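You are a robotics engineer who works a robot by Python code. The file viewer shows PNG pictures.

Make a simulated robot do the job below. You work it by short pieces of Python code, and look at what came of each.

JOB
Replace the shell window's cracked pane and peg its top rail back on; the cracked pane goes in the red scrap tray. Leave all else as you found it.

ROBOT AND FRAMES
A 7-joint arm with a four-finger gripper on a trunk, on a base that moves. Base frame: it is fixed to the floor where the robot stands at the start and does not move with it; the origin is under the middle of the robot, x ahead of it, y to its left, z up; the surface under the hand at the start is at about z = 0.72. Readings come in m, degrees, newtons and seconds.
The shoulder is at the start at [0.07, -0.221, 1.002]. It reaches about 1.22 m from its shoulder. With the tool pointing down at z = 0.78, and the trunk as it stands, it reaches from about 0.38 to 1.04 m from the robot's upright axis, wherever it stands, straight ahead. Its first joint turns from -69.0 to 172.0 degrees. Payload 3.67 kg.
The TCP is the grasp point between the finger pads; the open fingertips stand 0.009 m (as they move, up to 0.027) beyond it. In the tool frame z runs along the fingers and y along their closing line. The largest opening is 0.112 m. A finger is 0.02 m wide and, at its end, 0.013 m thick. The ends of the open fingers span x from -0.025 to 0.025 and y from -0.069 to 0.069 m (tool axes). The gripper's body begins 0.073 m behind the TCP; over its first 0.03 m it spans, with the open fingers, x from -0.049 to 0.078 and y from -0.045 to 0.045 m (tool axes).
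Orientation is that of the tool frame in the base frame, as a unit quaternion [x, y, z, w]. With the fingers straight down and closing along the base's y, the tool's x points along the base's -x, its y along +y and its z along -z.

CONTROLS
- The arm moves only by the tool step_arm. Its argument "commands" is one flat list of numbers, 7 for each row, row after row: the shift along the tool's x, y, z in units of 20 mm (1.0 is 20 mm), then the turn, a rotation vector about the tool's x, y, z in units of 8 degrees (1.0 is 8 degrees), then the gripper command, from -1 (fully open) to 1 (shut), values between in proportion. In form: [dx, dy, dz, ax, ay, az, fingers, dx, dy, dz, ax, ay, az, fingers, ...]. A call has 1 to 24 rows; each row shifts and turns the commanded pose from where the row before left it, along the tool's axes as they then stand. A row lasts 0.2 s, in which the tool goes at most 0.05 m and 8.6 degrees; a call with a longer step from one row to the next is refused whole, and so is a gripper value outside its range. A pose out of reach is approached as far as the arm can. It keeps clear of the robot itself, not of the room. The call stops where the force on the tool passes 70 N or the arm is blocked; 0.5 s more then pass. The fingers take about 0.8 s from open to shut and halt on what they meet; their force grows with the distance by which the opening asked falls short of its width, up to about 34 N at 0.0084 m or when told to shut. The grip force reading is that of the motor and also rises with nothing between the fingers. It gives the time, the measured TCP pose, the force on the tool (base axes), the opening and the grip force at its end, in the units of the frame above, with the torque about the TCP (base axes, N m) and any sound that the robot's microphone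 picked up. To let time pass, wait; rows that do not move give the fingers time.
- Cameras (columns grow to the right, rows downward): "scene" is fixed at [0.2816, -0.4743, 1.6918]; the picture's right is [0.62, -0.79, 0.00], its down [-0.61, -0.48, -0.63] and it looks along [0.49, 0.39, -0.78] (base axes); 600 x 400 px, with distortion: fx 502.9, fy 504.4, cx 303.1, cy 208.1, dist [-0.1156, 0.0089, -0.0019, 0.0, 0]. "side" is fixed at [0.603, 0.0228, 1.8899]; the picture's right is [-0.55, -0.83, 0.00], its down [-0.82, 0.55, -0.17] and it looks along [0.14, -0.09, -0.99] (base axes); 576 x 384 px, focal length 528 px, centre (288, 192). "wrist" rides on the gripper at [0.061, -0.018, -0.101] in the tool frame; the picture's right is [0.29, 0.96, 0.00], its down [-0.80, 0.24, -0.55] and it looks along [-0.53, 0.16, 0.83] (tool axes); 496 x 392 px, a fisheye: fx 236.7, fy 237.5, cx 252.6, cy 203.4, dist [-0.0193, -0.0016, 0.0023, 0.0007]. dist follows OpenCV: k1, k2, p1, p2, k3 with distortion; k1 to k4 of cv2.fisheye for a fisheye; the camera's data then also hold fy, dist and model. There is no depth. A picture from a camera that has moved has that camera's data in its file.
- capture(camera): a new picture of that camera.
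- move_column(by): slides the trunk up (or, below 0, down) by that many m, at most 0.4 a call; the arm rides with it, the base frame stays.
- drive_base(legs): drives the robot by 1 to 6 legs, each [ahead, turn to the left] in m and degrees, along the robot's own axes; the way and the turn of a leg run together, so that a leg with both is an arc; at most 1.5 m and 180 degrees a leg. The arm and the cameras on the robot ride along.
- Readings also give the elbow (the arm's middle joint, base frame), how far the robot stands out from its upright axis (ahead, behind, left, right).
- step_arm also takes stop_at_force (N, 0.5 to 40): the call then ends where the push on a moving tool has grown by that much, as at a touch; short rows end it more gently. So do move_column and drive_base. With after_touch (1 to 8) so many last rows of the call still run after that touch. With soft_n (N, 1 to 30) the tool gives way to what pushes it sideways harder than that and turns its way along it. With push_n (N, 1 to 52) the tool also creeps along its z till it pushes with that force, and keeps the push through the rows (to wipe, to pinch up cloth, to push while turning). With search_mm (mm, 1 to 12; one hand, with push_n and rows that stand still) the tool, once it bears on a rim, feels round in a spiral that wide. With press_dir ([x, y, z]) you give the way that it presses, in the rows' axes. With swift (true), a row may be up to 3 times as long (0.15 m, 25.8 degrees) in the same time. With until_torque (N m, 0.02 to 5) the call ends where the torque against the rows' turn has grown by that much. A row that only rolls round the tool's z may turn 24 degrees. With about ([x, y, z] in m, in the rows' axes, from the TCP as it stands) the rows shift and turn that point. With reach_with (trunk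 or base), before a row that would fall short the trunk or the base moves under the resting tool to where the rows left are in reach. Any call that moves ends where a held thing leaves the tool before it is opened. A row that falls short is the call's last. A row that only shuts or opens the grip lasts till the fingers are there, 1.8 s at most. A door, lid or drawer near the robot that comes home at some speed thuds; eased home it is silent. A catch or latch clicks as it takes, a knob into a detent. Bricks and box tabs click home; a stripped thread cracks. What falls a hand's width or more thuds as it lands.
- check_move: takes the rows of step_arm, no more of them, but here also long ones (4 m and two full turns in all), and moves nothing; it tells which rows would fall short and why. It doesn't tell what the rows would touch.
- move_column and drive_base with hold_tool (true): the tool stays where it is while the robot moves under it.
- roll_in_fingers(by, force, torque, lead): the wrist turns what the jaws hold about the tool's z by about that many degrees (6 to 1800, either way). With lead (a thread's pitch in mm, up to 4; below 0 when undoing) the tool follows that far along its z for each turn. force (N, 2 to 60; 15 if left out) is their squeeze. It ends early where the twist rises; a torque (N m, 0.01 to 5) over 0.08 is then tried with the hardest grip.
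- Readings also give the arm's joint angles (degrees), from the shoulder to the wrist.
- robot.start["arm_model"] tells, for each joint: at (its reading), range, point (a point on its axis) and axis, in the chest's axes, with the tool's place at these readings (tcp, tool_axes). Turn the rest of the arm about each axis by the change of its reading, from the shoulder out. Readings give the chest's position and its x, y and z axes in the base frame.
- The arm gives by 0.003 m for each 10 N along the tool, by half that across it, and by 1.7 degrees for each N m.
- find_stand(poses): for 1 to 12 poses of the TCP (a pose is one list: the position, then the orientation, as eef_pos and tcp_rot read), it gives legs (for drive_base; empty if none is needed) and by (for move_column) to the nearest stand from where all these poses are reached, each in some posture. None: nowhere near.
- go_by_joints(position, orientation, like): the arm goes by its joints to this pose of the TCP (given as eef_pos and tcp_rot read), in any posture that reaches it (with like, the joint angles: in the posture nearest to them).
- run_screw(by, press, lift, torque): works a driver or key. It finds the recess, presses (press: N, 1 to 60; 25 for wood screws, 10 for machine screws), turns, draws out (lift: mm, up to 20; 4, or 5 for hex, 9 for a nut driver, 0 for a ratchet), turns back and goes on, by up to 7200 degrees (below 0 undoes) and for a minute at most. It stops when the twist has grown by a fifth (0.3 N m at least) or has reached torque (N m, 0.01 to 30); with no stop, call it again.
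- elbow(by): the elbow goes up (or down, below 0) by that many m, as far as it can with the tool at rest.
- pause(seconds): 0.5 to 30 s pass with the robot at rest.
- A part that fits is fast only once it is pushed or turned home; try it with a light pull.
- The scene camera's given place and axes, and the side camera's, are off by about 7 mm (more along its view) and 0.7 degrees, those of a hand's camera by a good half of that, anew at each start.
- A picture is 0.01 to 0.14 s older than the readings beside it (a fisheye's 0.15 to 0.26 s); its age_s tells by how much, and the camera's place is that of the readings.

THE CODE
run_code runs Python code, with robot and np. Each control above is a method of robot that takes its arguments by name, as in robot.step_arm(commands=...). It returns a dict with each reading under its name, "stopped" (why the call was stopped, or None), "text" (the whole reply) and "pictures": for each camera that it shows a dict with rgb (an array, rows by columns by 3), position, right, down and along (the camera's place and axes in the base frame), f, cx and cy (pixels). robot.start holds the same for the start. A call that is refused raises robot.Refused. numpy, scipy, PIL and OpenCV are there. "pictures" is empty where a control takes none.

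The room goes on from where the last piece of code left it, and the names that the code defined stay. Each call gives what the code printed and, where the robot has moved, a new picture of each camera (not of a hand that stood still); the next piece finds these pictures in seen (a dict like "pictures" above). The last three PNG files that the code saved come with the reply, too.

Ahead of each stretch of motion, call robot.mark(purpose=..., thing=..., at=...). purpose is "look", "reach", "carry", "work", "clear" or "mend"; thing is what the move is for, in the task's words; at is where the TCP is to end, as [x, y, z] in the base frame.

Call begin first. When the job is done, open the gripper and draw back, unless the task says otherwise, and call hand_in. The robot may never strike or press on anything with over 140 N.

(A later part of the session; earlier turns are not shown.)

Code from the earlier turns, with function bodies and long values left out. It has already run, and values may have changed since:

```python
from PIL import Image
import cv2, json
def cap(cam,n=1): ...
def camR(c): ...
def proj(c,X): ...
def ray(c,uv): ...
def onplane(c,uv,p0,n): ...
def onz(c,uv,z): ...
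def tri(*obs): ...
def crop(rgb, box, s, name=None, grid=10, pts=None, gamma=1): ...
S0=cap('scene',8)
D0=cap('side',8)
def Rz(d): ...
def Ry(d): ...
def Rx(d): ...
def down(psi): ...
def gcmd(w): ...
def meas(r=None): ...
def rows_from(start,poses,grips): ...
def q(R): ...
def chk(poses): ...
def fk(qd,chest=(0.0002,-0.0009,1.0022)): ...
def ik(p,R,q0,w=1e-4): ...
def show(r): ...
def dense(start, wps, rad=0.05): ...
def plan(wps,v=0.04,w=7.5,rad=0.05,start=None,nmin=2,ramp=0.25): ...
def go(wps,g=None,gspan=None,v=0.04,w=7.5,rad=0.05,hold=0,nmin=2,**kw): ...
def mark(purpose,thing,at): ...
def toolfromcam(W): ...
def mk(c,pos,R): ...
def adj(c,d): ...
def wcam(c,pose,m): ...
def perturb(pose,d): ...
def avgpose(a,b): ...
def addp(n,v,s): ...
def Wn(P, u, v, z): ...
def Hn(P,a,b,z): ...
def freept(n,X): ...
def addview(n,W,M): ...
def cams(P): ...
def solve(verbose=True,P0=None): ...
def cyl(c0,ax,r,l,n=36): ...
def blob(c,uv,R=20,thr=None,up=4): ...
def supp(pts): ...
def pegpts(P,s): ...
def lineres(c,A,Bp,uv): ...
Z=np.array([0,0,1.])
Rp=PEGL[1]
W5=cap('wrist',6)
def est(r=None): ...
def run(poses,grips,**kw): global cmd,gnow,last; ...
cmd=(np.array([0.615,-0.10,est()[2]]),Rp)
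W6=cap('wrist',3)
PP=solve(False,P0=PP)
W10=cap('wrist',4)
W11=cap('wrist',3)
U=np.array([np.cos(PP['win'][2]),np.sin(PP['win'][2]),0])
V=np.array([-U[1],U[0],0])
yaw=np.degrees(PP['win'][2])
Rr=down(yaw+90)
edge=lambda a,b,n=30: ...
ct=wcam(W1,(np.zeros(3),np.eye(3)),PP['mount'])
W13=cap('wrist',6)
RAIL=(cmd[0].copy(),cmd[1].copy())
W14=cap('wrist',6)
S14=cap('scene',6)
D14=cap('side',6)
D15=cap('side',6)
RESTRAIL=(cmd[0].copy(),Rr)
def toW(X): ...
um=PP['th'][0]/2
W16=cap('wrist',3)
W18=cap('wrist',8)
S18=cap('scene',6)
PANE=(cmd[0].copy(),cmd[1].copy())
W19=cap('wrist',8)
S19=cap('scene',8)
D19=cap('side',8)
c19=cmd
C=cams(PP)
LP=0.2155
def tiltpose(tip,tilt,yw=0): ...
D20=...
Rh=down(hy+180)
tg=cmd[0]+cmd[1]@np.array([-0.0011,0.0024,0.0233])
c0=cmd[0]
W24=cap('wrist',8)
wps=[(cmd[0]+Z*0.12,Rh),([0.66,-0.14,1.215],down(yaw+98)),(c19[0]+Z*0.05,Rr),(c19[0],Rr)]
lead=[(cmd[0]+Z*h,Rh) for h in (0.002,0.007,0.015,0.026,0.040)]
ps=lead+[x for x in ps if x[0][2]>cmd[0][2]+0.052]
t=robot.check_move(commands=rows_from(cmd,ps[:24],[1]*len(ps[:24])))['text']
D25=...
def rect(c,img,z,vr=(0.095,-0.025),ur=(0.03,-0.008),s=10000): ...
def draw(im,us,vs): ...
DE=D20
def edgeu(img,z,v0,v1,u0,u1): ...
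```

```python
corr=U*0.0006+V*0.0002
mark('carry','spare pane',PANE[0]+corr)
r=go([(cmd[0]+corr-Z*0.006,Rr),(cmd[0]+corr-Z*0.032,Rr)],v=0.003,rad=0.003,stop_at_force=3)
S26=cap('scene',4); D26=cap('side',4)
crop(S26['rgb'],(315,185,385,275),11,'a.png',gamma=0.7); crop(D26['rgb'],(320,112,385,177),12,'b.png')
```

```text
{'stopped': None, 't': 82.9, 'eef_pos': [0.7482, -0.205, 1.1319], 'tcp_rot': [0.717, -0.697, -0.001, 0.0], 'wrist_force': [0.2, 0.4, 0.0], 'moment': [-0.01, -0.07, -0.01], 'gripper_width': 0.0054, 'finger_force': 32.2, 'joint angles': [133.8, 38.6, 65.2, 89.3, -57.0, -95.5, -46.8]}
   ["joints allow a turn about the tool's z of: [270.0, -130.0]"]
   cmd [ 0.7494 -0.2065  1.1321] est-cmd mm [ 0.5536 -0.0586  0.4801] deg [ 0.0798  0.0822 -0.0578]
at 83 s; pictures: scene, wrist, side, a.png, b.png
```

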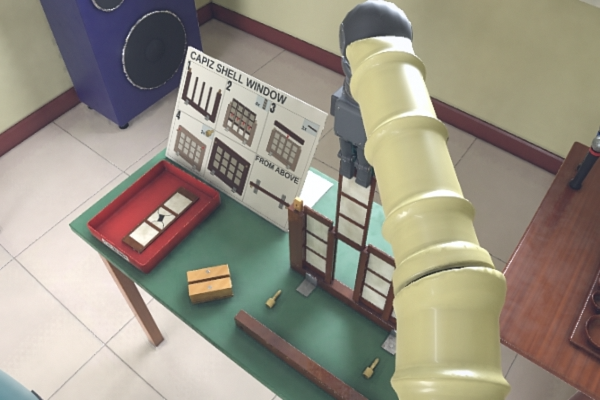

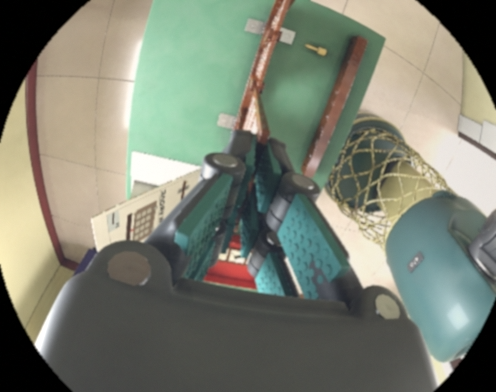

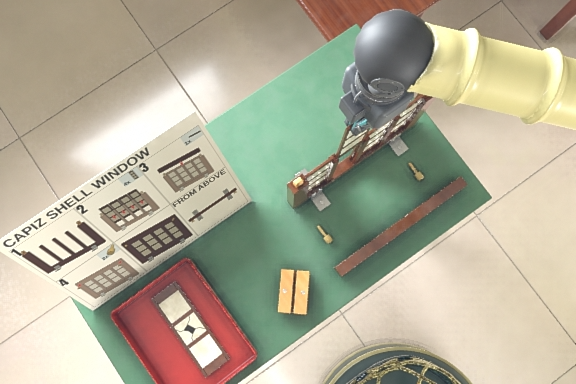

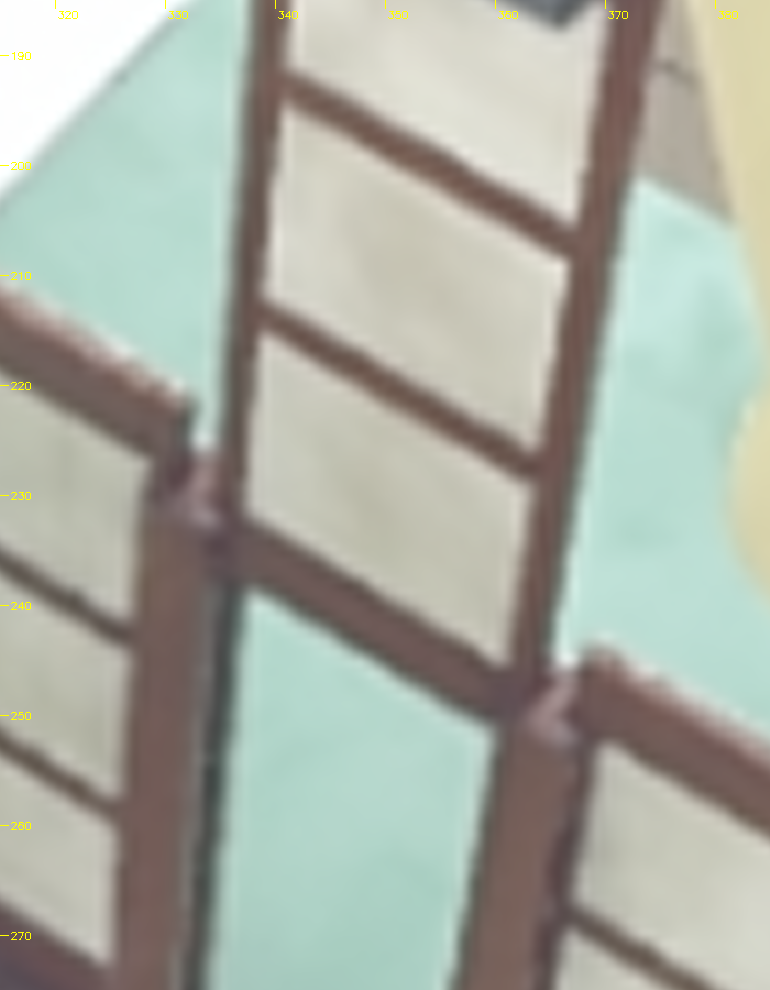

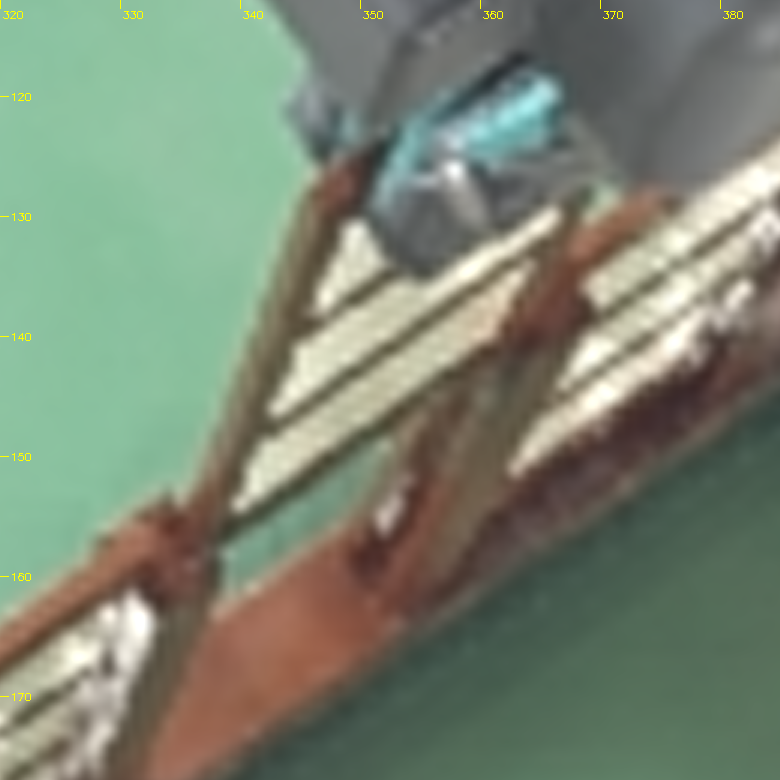

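```python
end=PANE[0]+corr*0.4
ps,_=plan([(end+Z*0.005,Rr)],v=0.012)
ps+=[(end+Z*h,Rr) for h in np.arange(0.0035,-0.0055,-0.0015)]
r=run(ps,[1]*len(ps),stop_at_force=5)
print(cmd[0]-PANE[0])
W27=cap('wrist',6); S27=cap('scene',6)
Image.fromarray(np.hstack([crop(W['rgb'],(315,205,385,305),8,gamma=0.7) for W in (S18,S27)])).save('a.png')
Image.fromarray(np.hstack([crop(W['rgb'],(230,80,295,160),9,gamma=0.7) for W in (W18,W27)])).save('b.png')
```

```text
{'stopped': None, 't': 91.1, 'eef_pos': [0.7476, -0.2066, 0.9625], 'tcp_rot': [0.717, -0.697, -0.003, 0.0], 'wrist_force': [0.1, -0.2, 3.3], 'moment': [0.13, -0.02, 0.0], 'gripper_width': 0.0054, 'finger_force': 32.2, 'joint angles': [126.2, 42.0, 60.5, 99.5, -64.4, -82.8, -42.7]}
   ["joints allow a turn about the tool's z of: [280.0, -130.0]"]
   cmd [ 0.749  -0.2066  0.9601] est-cmd mm [ 0.6893 -0.3822  3.3269] deg [ 0.2395  0.2466 -0.0578]
[ 0.0002  0.0001 -0.004 ]
at 91 s; pictures: scene, wrist, side, a.png, b.png
```

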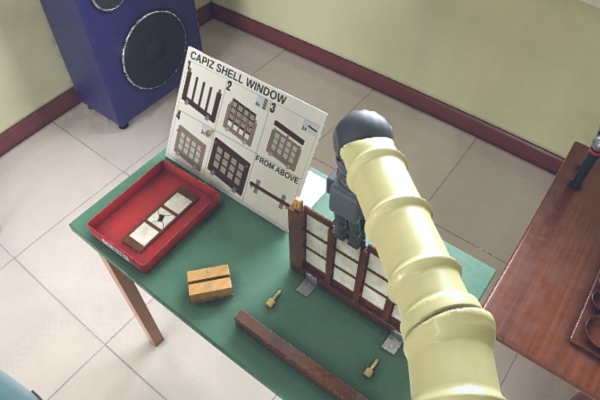

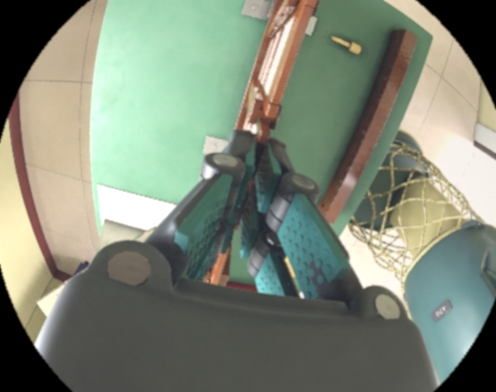

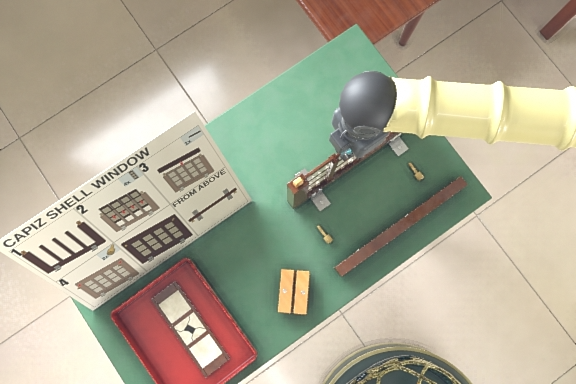

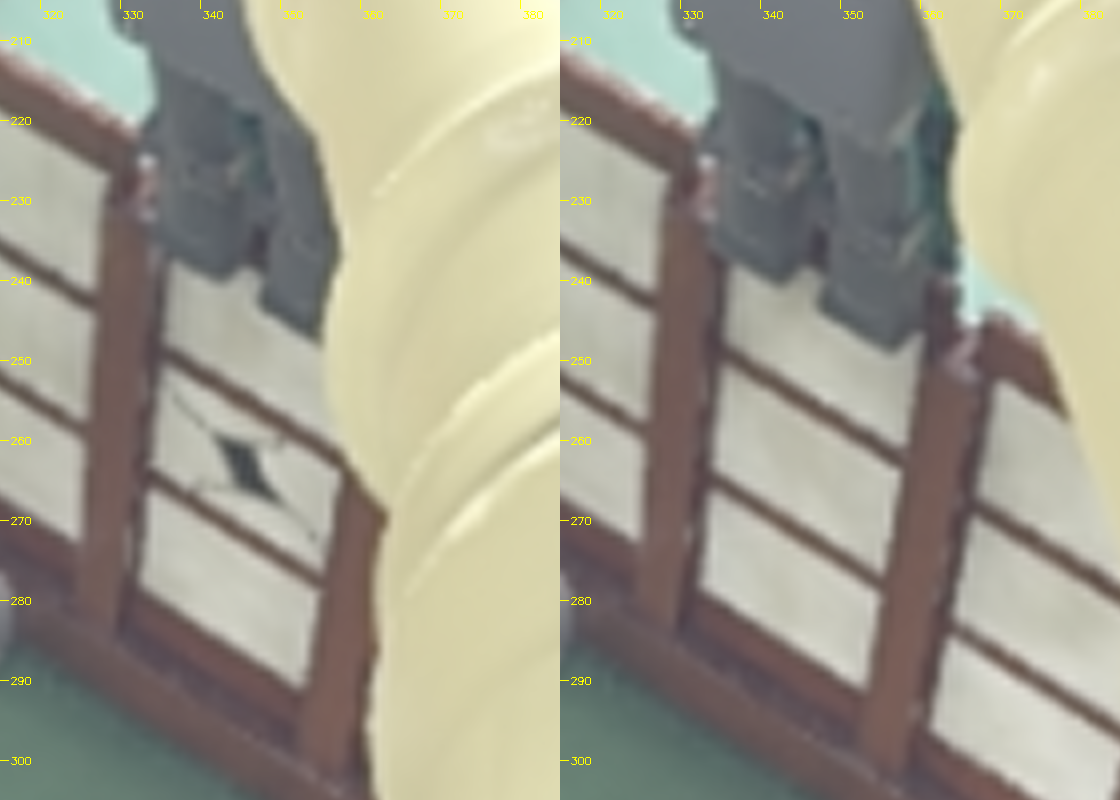

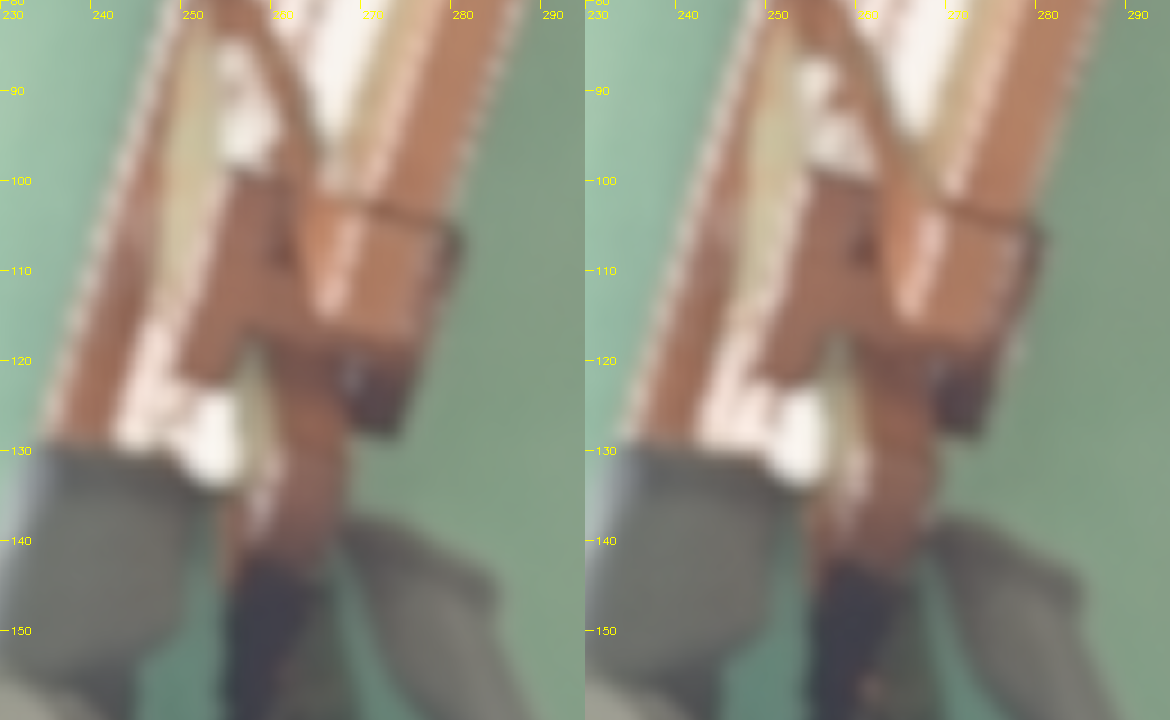

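```python
mark('clear','spare pane',cmd[0]+Z*0.06)
c0=cmd[0]
r=run([(c0+Z*0.001,Rr),(c0+Z*0.002,Rr),(c0+Z*0.002,Rr),(c0+Z*0.003,Rr)],[gcmd(0.003),gcmd(0.012),gcmd(0.022),gcmd(0.030)])
mark('reach','top rail',RESTRAIL[0])
tg=RESTRAIL[0]
r=go([(cmd[0]+Z*0.07,Rr),([0.60,-0.24,1.02],Rr),(tg+Z*0.11,Rr),(tg,Rr)],g=gcmd(0.042),gspan=(0.6,2),rad=[0.035,0.08,0.05])
W28=cap('wrist',3); S28=cap('scene',6); D28=cap('side',6)
Image.fromarray(np.hstack([crop(W['rgb'],(170,0,370,300),3,gamma=0.7) for W in (W16,W28)])).save('a.png')
crop(S28['rgb'],(280,190,460,350),6,'b.png',gamma=0.7)
Image.fromarray(np.vstack([draw(*rect(C['D'],D['rgb'],0.953,(0.18,-0.18),(0.03,-0.008),3500)) for D in (D15,D28)])).save('c.png')
```

```text
{'stopped': None, 't': 93.0, 'eef_pos': [0.7475, -0.2063, 0.9634], 'tcp_rot': [0.717, -0.697, -0.003, -0.002], 'wrist_force': [-0.1, -0.7, -0.4], 'moment': [0.0, -0.01, -0.01], 'gripper_width': 0.0302, 'finger_force': 0.0, 'joint angles': [126.3, 42.0, 60.5, 99.5, -64.3, -82.7, -42.6]}
   ["joints allow a turn about the tool's z of: [280.0, -130.0]"]
   cmd [ 0.749  -0.2066  0.9631] est-cmd mm [0.2325 0.3657 1.716 ] deg [ 0.4039  0.087  -0.0578]
{'stopped': None, 't': 96.3, 'eef_pos': [0.568, -0.2458, 0.7573], 'tcp_rot': [0.717, -0.697, -0.002, 0.0], 'wrist_force': [-0.6, 0.3, -0.4], 'moment': [0.0, -0.01, 0.01], 'gripper_width': 0.0417, 'finger_force': 0.2, 'joint angles': [121.7, 56.5, 49.7, 128.8, -84.3, -69.4, -26.4]}
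   ["joints allow a turn about the tool's z of: [200.0, -140.0]"]
   cmd [ 0.57   -0.247   0.7568] est-cmd mm [-0.2254  0.6077  1.047 ] deg [ 0.1597  0.1644 -0.0578]
at 96 s; pictures: scene, wrist, side, a.png, b.png, c.png
```

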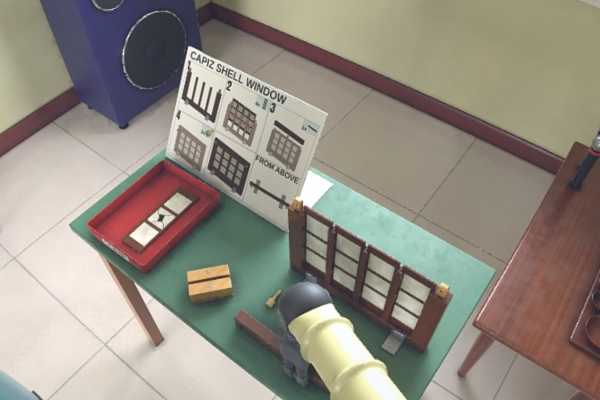

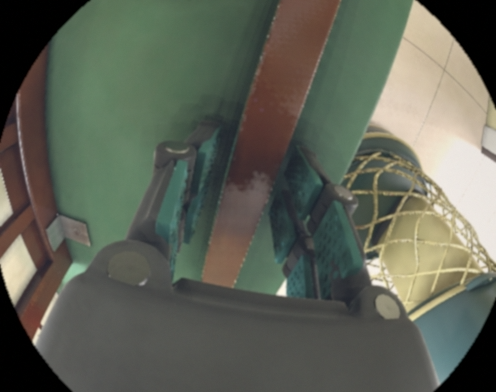

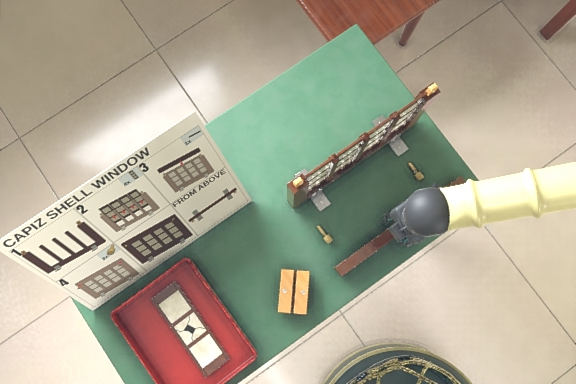

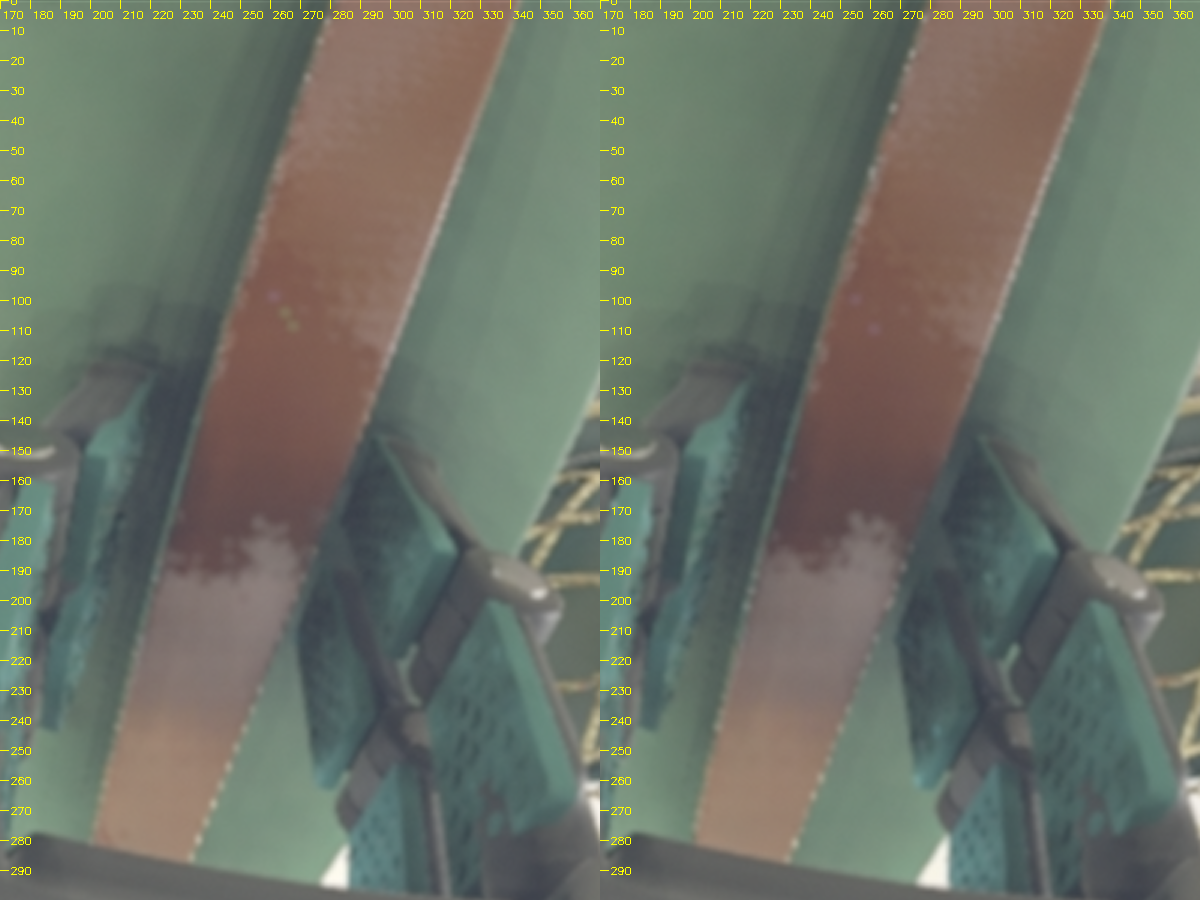

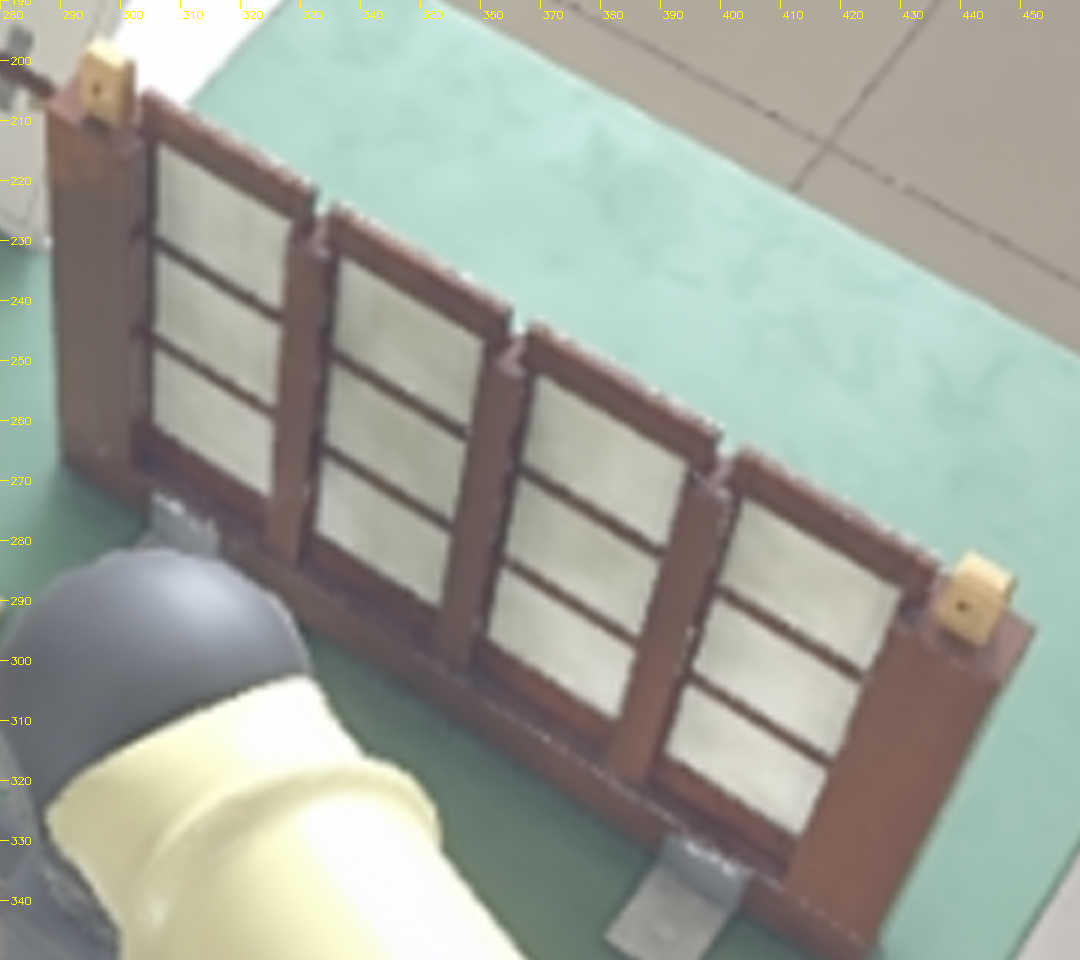

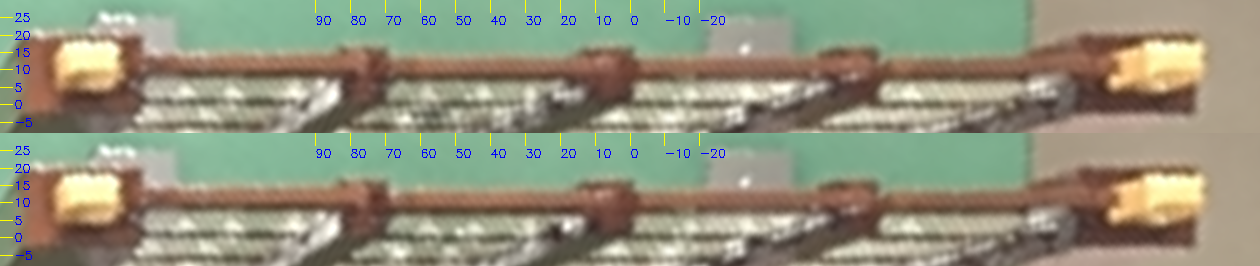

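```python
mark('reach','top rail',cmd[0])
r=run([cmd]*5,[gcmd(0.032),gcmd(0.023),1,1,1])
assert 0.022<r['gripper_width']<0.026
tg=RAIL[0]+Z*0.045
mark('carry','top rail',RAIL[0])
r=go([(cmd[0]+Z*0.10,Rr),([0.60,-0.245,1.05],Rr),(tg+Z*0.04,Rr),(tg,Rr)],v=0.033,rad=[0.05,0.08,0.035])
W29=cap('wrist',6); S29=cap('scene',8); D29=cap('side',8)
Image.fromarray(np.hstack([crop(W['rgb'],(280,165,335,240),11,gamma=0.7) for W in (S14,S29)])).save('a.png')
Image.fromarray(np.hstack([crop(W['rgb'],(280,145,335,215),11,gamma=0.9) for W in (D14,D29)])).save('b.png')
def shift(A,Bq,box):
    x0,y0,x1,y1=box; g=lambda I:np.ascontiguousarray(np.asarray(I['rgb'],np.float32).mean(2))
    M=np.array([[1,0,x0],[0,1,y0]],np.float32)
    cc,M=cv2.findTransformECC(np.ascontiguousarray(g(A)[y0:y1,x0:x1]),g(Bq),M,cv2.MOTION_TRANSLATION,(3,100,1e-6),None,1); return np.round([M[0,2]-x0,M[1,2]-y0,cc],3)
print('scene rail end',shift(S14,S29,(284,170,304,194)),'side rail end',shift(D14,D29,(283,168,300,184)),'wrist foot',shift(W14,W29,(232,18,262,50)),shift(W14,W29,(325,55,350,82)))
```

```text
{'stopped': None, 't': 98.1, 'eef_pos': [0.5684, -0.246, 0.7573], 'tcp_rot': [0.717, -0.697, -0.001, -0.001], 'wrist_force': [0.1, 0.3, 0.0], 'moment': [-0.26, -0.05, -0.01], 'gripper_width': 0.0239, 'finger_force': 33.9, 'joint angles': [121.0, 56.8, 50.4, 128.7, -84.7, -69.7, -26.4]}
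   ['mean force: [0.15, -0.18, 0.61]', "joints allow a turn about the tool's z of: [200.0, -140.0]"]
   cmd [ 0.57   -0.247   0.7568] est-cmd mm [0.8774 0.5165 0.9647] deg [ 0.162   0.0024 -0.0578]
{'stopped': None, 't': 102.0, 'eef_pos': [0.75, -0.2426, 1.0178], 'tcp_rot': [0.717, -0.697, -0.002, -0.002], 'wrist_force': [0.3, -1.2, -1.9], 'moment': [0.01, 0.0, -0.01], 'gripper_width': 0.0239, 'finger_force': 32.8, 'joint angles': [129.1, 44.1, 61.7, 96.7, -62.9, -87.8, -46.4]}
   ["joints allow a turn about the tool's z of: [280.0, -130.0]"]
   cmd [ 0.7505 -0.2427  1.0165] est-cmd mm [1.3206 0.3218 1.6784] deg [ 0.3241  0.0047 -0.0578]
scene rail end [ 0.499 -0.099  0.974] side rail end [-0.292 -0.568  0.92 ] wrist foot [ 0.204 -0.627  0.989] [-0.093 -1.034  0.989]
at 102 s; pictures: scene, wrist, side, a.png, b.png
```

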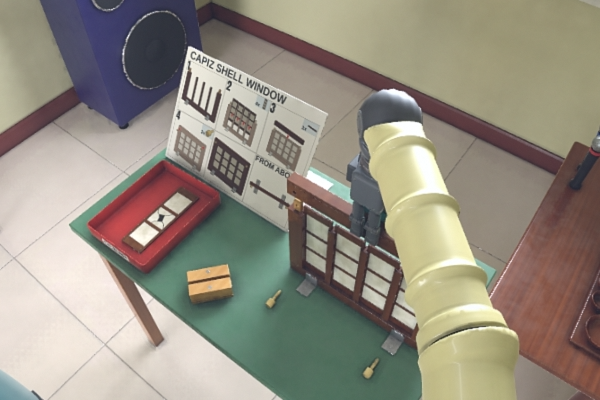

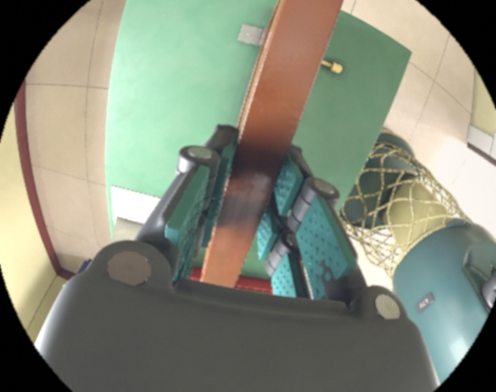

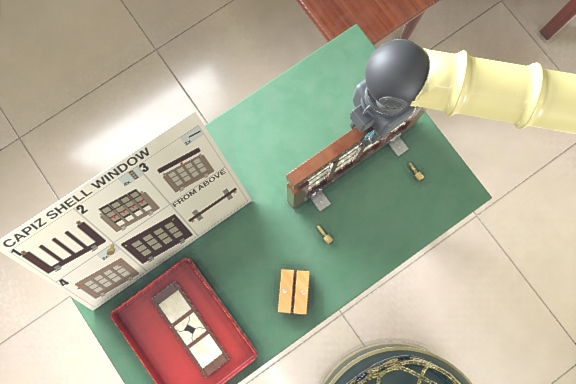

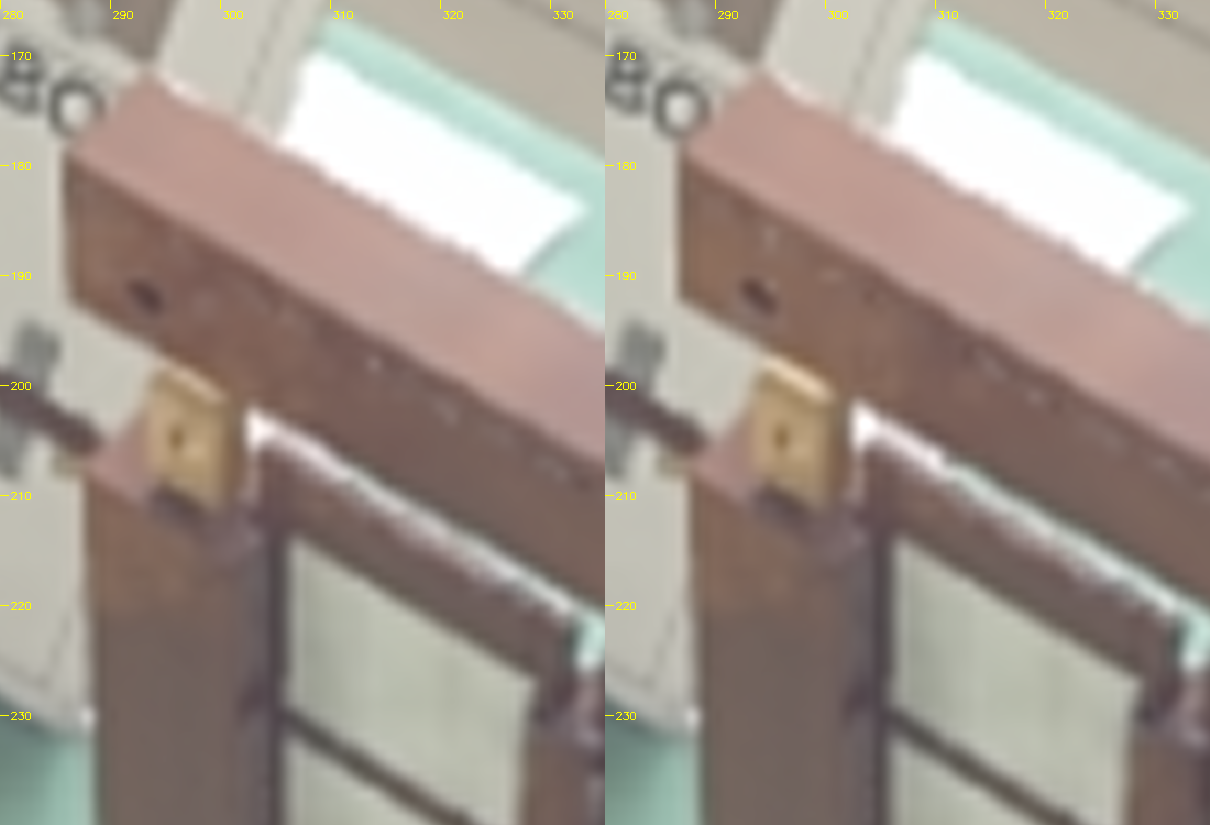

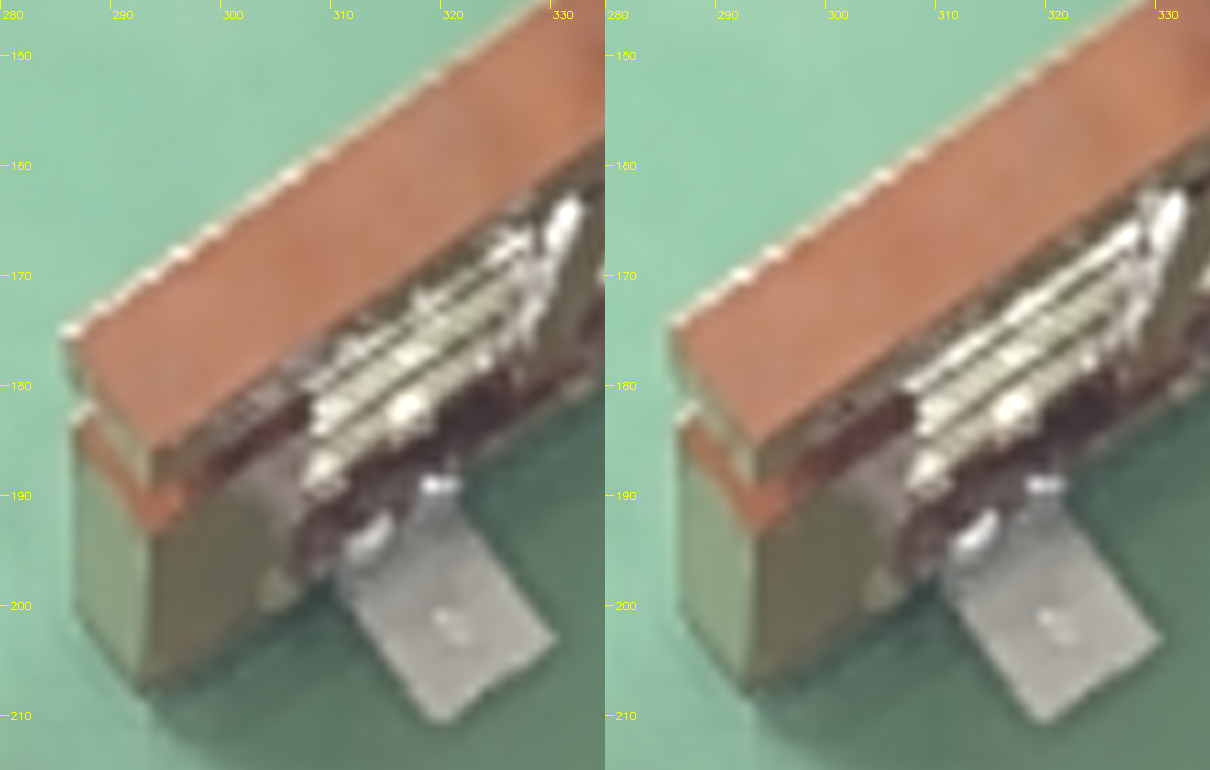

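```python
def edge_line(img,z,v0,v1,u0,u1,ch):
    im,us,vs=rect(C['D'],img,z,(v0,v1),(u0,u1)); f=ch(im); f=cv2.GaussianBlur(f,(0,0),sigmaX=25,sigmaY=5); g=np.abs(np.gradient(f,axis=0))[6:-6]**3
    uu=(g*us[6:-6,None]).sum(0)/g.sum(0); a=np.polyfit(vs,uu,1); return a
ch=lambda im:im[...,0]-im[...,1]
for n,D,z in (('seated',D0,0.971),('exit',D14,1.016),('now',D29,1.0165)):
    a=edge_line(D['rgb'],z,0.163,0.045,0.030,0.016,ch); print(n,'yaw deg',np.degrees(a[0]).round(3),'u at v=.154,.05,0,-.154',(np.polyval(a,[.154,.05,0,-.154])*1000).round(2))
print('wrist rail edges',shift(W14,W29,(262,0,345,40)),shift(W14,W29,(195,255,245,280)))
print('scene gripper',shift(S14,S29,(346,205,368,236)),'side gripper',shift(D14,D29,(348,105,375,140)))
```

```text
seated yaw deg 0.051 u at v=.154,.05,0,-.154 [23.85 23.76 23.72 23.58]
exit yaw deg -0.137 u at v=.154,.05,0,-.154 [23.33 23.58 23.7  24.07]
now yaw deg 0.011 u at v=.154,.05,0,-.154 [24.31 24.29 24.28 24.25]
wrist rail edges [ 0.197 -0.789  0.818] [ 0.927 -1.823  0.977]
scene gripper [-0.023 -0.372  0.965] side gripper [-0.577 -0.613  0.947]
at 102 s; pictures: none, as the robot has not moved
```

```python
corr=-U*0.00055+V*0.0003; end=RAIL[0]+corr
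mark('carry','top rail',end)
ps=[(end+Z*h,Rr) for h in [0.0435,0.040,0.036,0.033,0.030,0.027,0.024,0.021,0.018,0.015,0.012,0.009,0.006,0.0035,0.0015,0,-0.0015,-0.003,-0.0045,-0.006]]
r=run(ps,[1]*len(ps),stop_at_force=8)
print(cmd[0]-RAIL[0])
W30=cap('wrist',6); S30=cap('scene',8); D30=cap('side',8)
Image.fromarray(np.hstack([crop(W['rgb'],(280,180,335,245),11,gamma=0.7) for W in (S0,S30)])).save('a.png')
print('scene rail end',shift(S0,S30,(284,184,304,202)),'side',shift(D0,D30,(283,172,298,186)),'wrist',shift(W13,W30,(232,15,262,48)))
```

```text
{'stopped': "stopped in row 20: the force on the tool changed by as much as was asked; the commanded pose now lies on the row's line, as far along as the tool got", 't': 106.5, 'eef_pos': [0.7482, -0.2433, 0.9726], 'tcp_rot': [0.717, -0.697, -0.002, -0.002], 'wrist_force': [-0.4, 0.5, -0.8], 'moment': [-0.02, 0.02, -0.04], 'gripper_width': 0.0239, 'finger_force': 33.7, 'joint angles': [127.1, 44.8, 60.2, 99.1, -64.9, -84.4, -45.4]}
   ["joints allow a turn about the tool's z of: [280.0, -130.0]", "stopped in row 20: the force on the tool changed by as much as was asked; the commanded pose now lies on the row's line, as far along as the tool got"]
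   cmd [ 0.7499 -0.2424  0.9728] est-cmd mm [ 0.7584 -0.3003  0.    ] deg [ 0.3241  0.0047 -0.0578]
[-0.0006  0.0003  0.0013]
scene rail end [-0.252  0.181  0.985] side [-0.282  0.615  0.902] wrist [-1.143 -0.82   0.986]
at 106 s; pictures: scene, wrist, side, a.png
```

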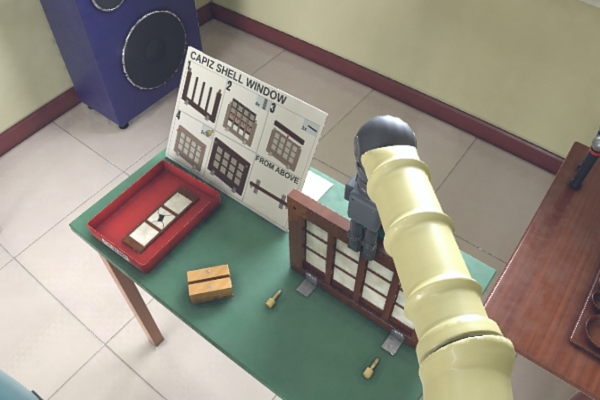

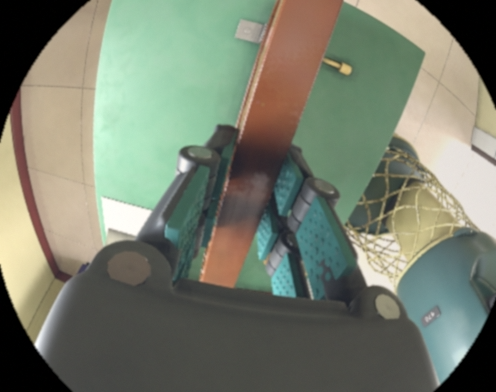

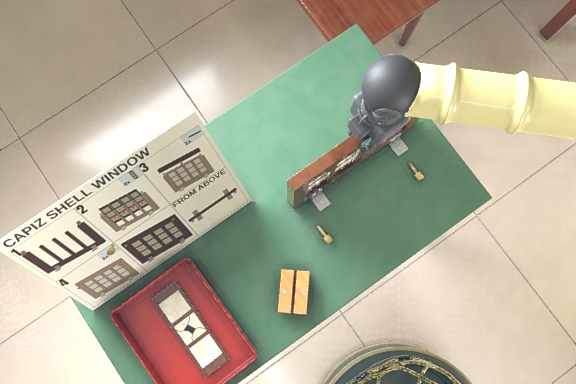

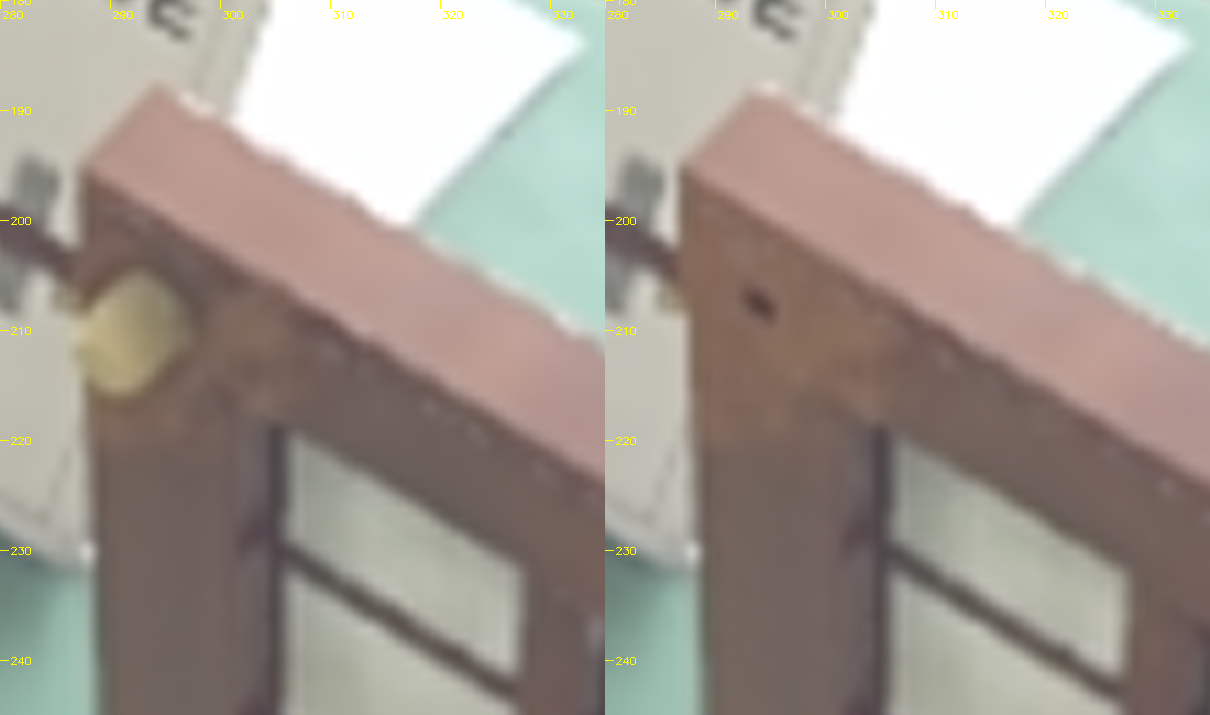

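```python
mark('clear','top rail',cmd[0]+Z*0.06)
r=run([cmd]*3,[gcmd(0.021),gcmd(0.031),gcmd(0.043)])
def pegpose(W,hd,tip,z):
    a=onz(ct,hd,z); b=onz(ct,tip,z); d=b-a; return a,b,np.degrees(np.arctan2(-d[1],-d[0]))
print('L held',pegpose(W5,(241.7,195.3),(226,248),0.0204)); print('L free',pegpose(W6,(238.7,193.5),(227.7,246),0.0215))
print('R held',pegpose(W10,(242.3,191.7),(226.2,246),0.0231)); print('R free',pegpose(W11,(238.5,192),(224.3,244.5),0.0235))
tg=np.array([0.615,-0.1015,0.749])
mark('reach','left peg of the top rail',tg)
r=go([(cmd[0]+Z*0.065,Rr),([0.63,-0.15,1.04],down(yaw+40)),([0.615,-0.1015,0.87],Rp),(tg+Z*0.014,Rp)],g=gcmd(0.040),rad=[0.03,0.07,0.05])
W31=cap('wrist',8); M31=meas(); S31=cap('scene',6); D31=cap('side',6)
crop(W31['rgb'],(205,160,275,255),11,'a.png',gamma=0.6)
Image.fromarray(np.hstack([crop(W['rgb'],(405,265,465,325),10,gamma=0.7) for W in (S0,S31)])).save('b.png')
Image.fromarray(np.hstack([crop(W['rgb'],(405,65,455,115),12,gamma=0.9) for W in (D0,D31)])).save('c.png')
```

```text
{'stopped': None, 't': 107.5, 'eef_pos': [0.7486, -0.2412, 0.973], 'tcp_rot': [0.717, -0.697, -0.004, -0.002], 'wrist_force': [0.0, -0.2, 0.2], 'moment': [0.01, 0.01, 0.0], 'gripper_width': 0.043, 'finger_force': 0.0, 'joint angles': [127.1, 44.8, 60.1, 99.0, -64.9, -84.3, -45.5]}
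   ['mean force: [0.58, 0.22, -0.51]', "joints allow a turn about the tool's z of: [280.0, -130.0]"]
   cmd [ 0.7499 -0.2424  0.9728] est-cmd mm [0.6134 0.4883 0.2114] deg [ 0.4838  0.1692 -0.0578]
L held (array([-0.0129,  0.0001,  0.0204]), array([-0.0585,  0.0007,  0.0204]), np.float64(-0.7926052107627217))
L free (array([-0.0129, -0.0018,  0.0215]), array([-0.0572,  0.0016,  0.0215]), np.float64(-4.449149751163994))
R held (array([-0.012 ,  0.0001,  0.0231]), array([-0.0591,  0.0008,  0.0231]), np.float64(-0.8139149869009532))
R free (array([-0.0131, -0.002 ,  0.0235]), array([-0.0584, -0.0008,  0.0235]), np.float64(-1.5140742922783788))
{'stopped': None, 't': 111.5, 'eef_pos': [0.6135, -0.102, 0.7626], 'tcp_rot': [-0.014, 1.0, 0.0, 0.001], 'wrist_force': [0.5, 0.3, -0.5], 'moment': [0.03, -0.02, -0.03], 'gripper_width': 0.0415, 'finger_force': 0.0, 'joint angles': [128.6, 28.8, 40.7, 121.0, -70.3, -51.5, 68.7]}
   ["joints allow a turn about the tool's z of: [170.0, -240.0]"]
   cmd [ 0.615  -0.1015  0.763 ] est-cmd mm [ 0.1847 -0.2245  0.2799] deg [ 0.0017 -0.1146 -0.0565]
at 112 s; pictures: scene, wrist, side, a.png, b.png, c.png
```

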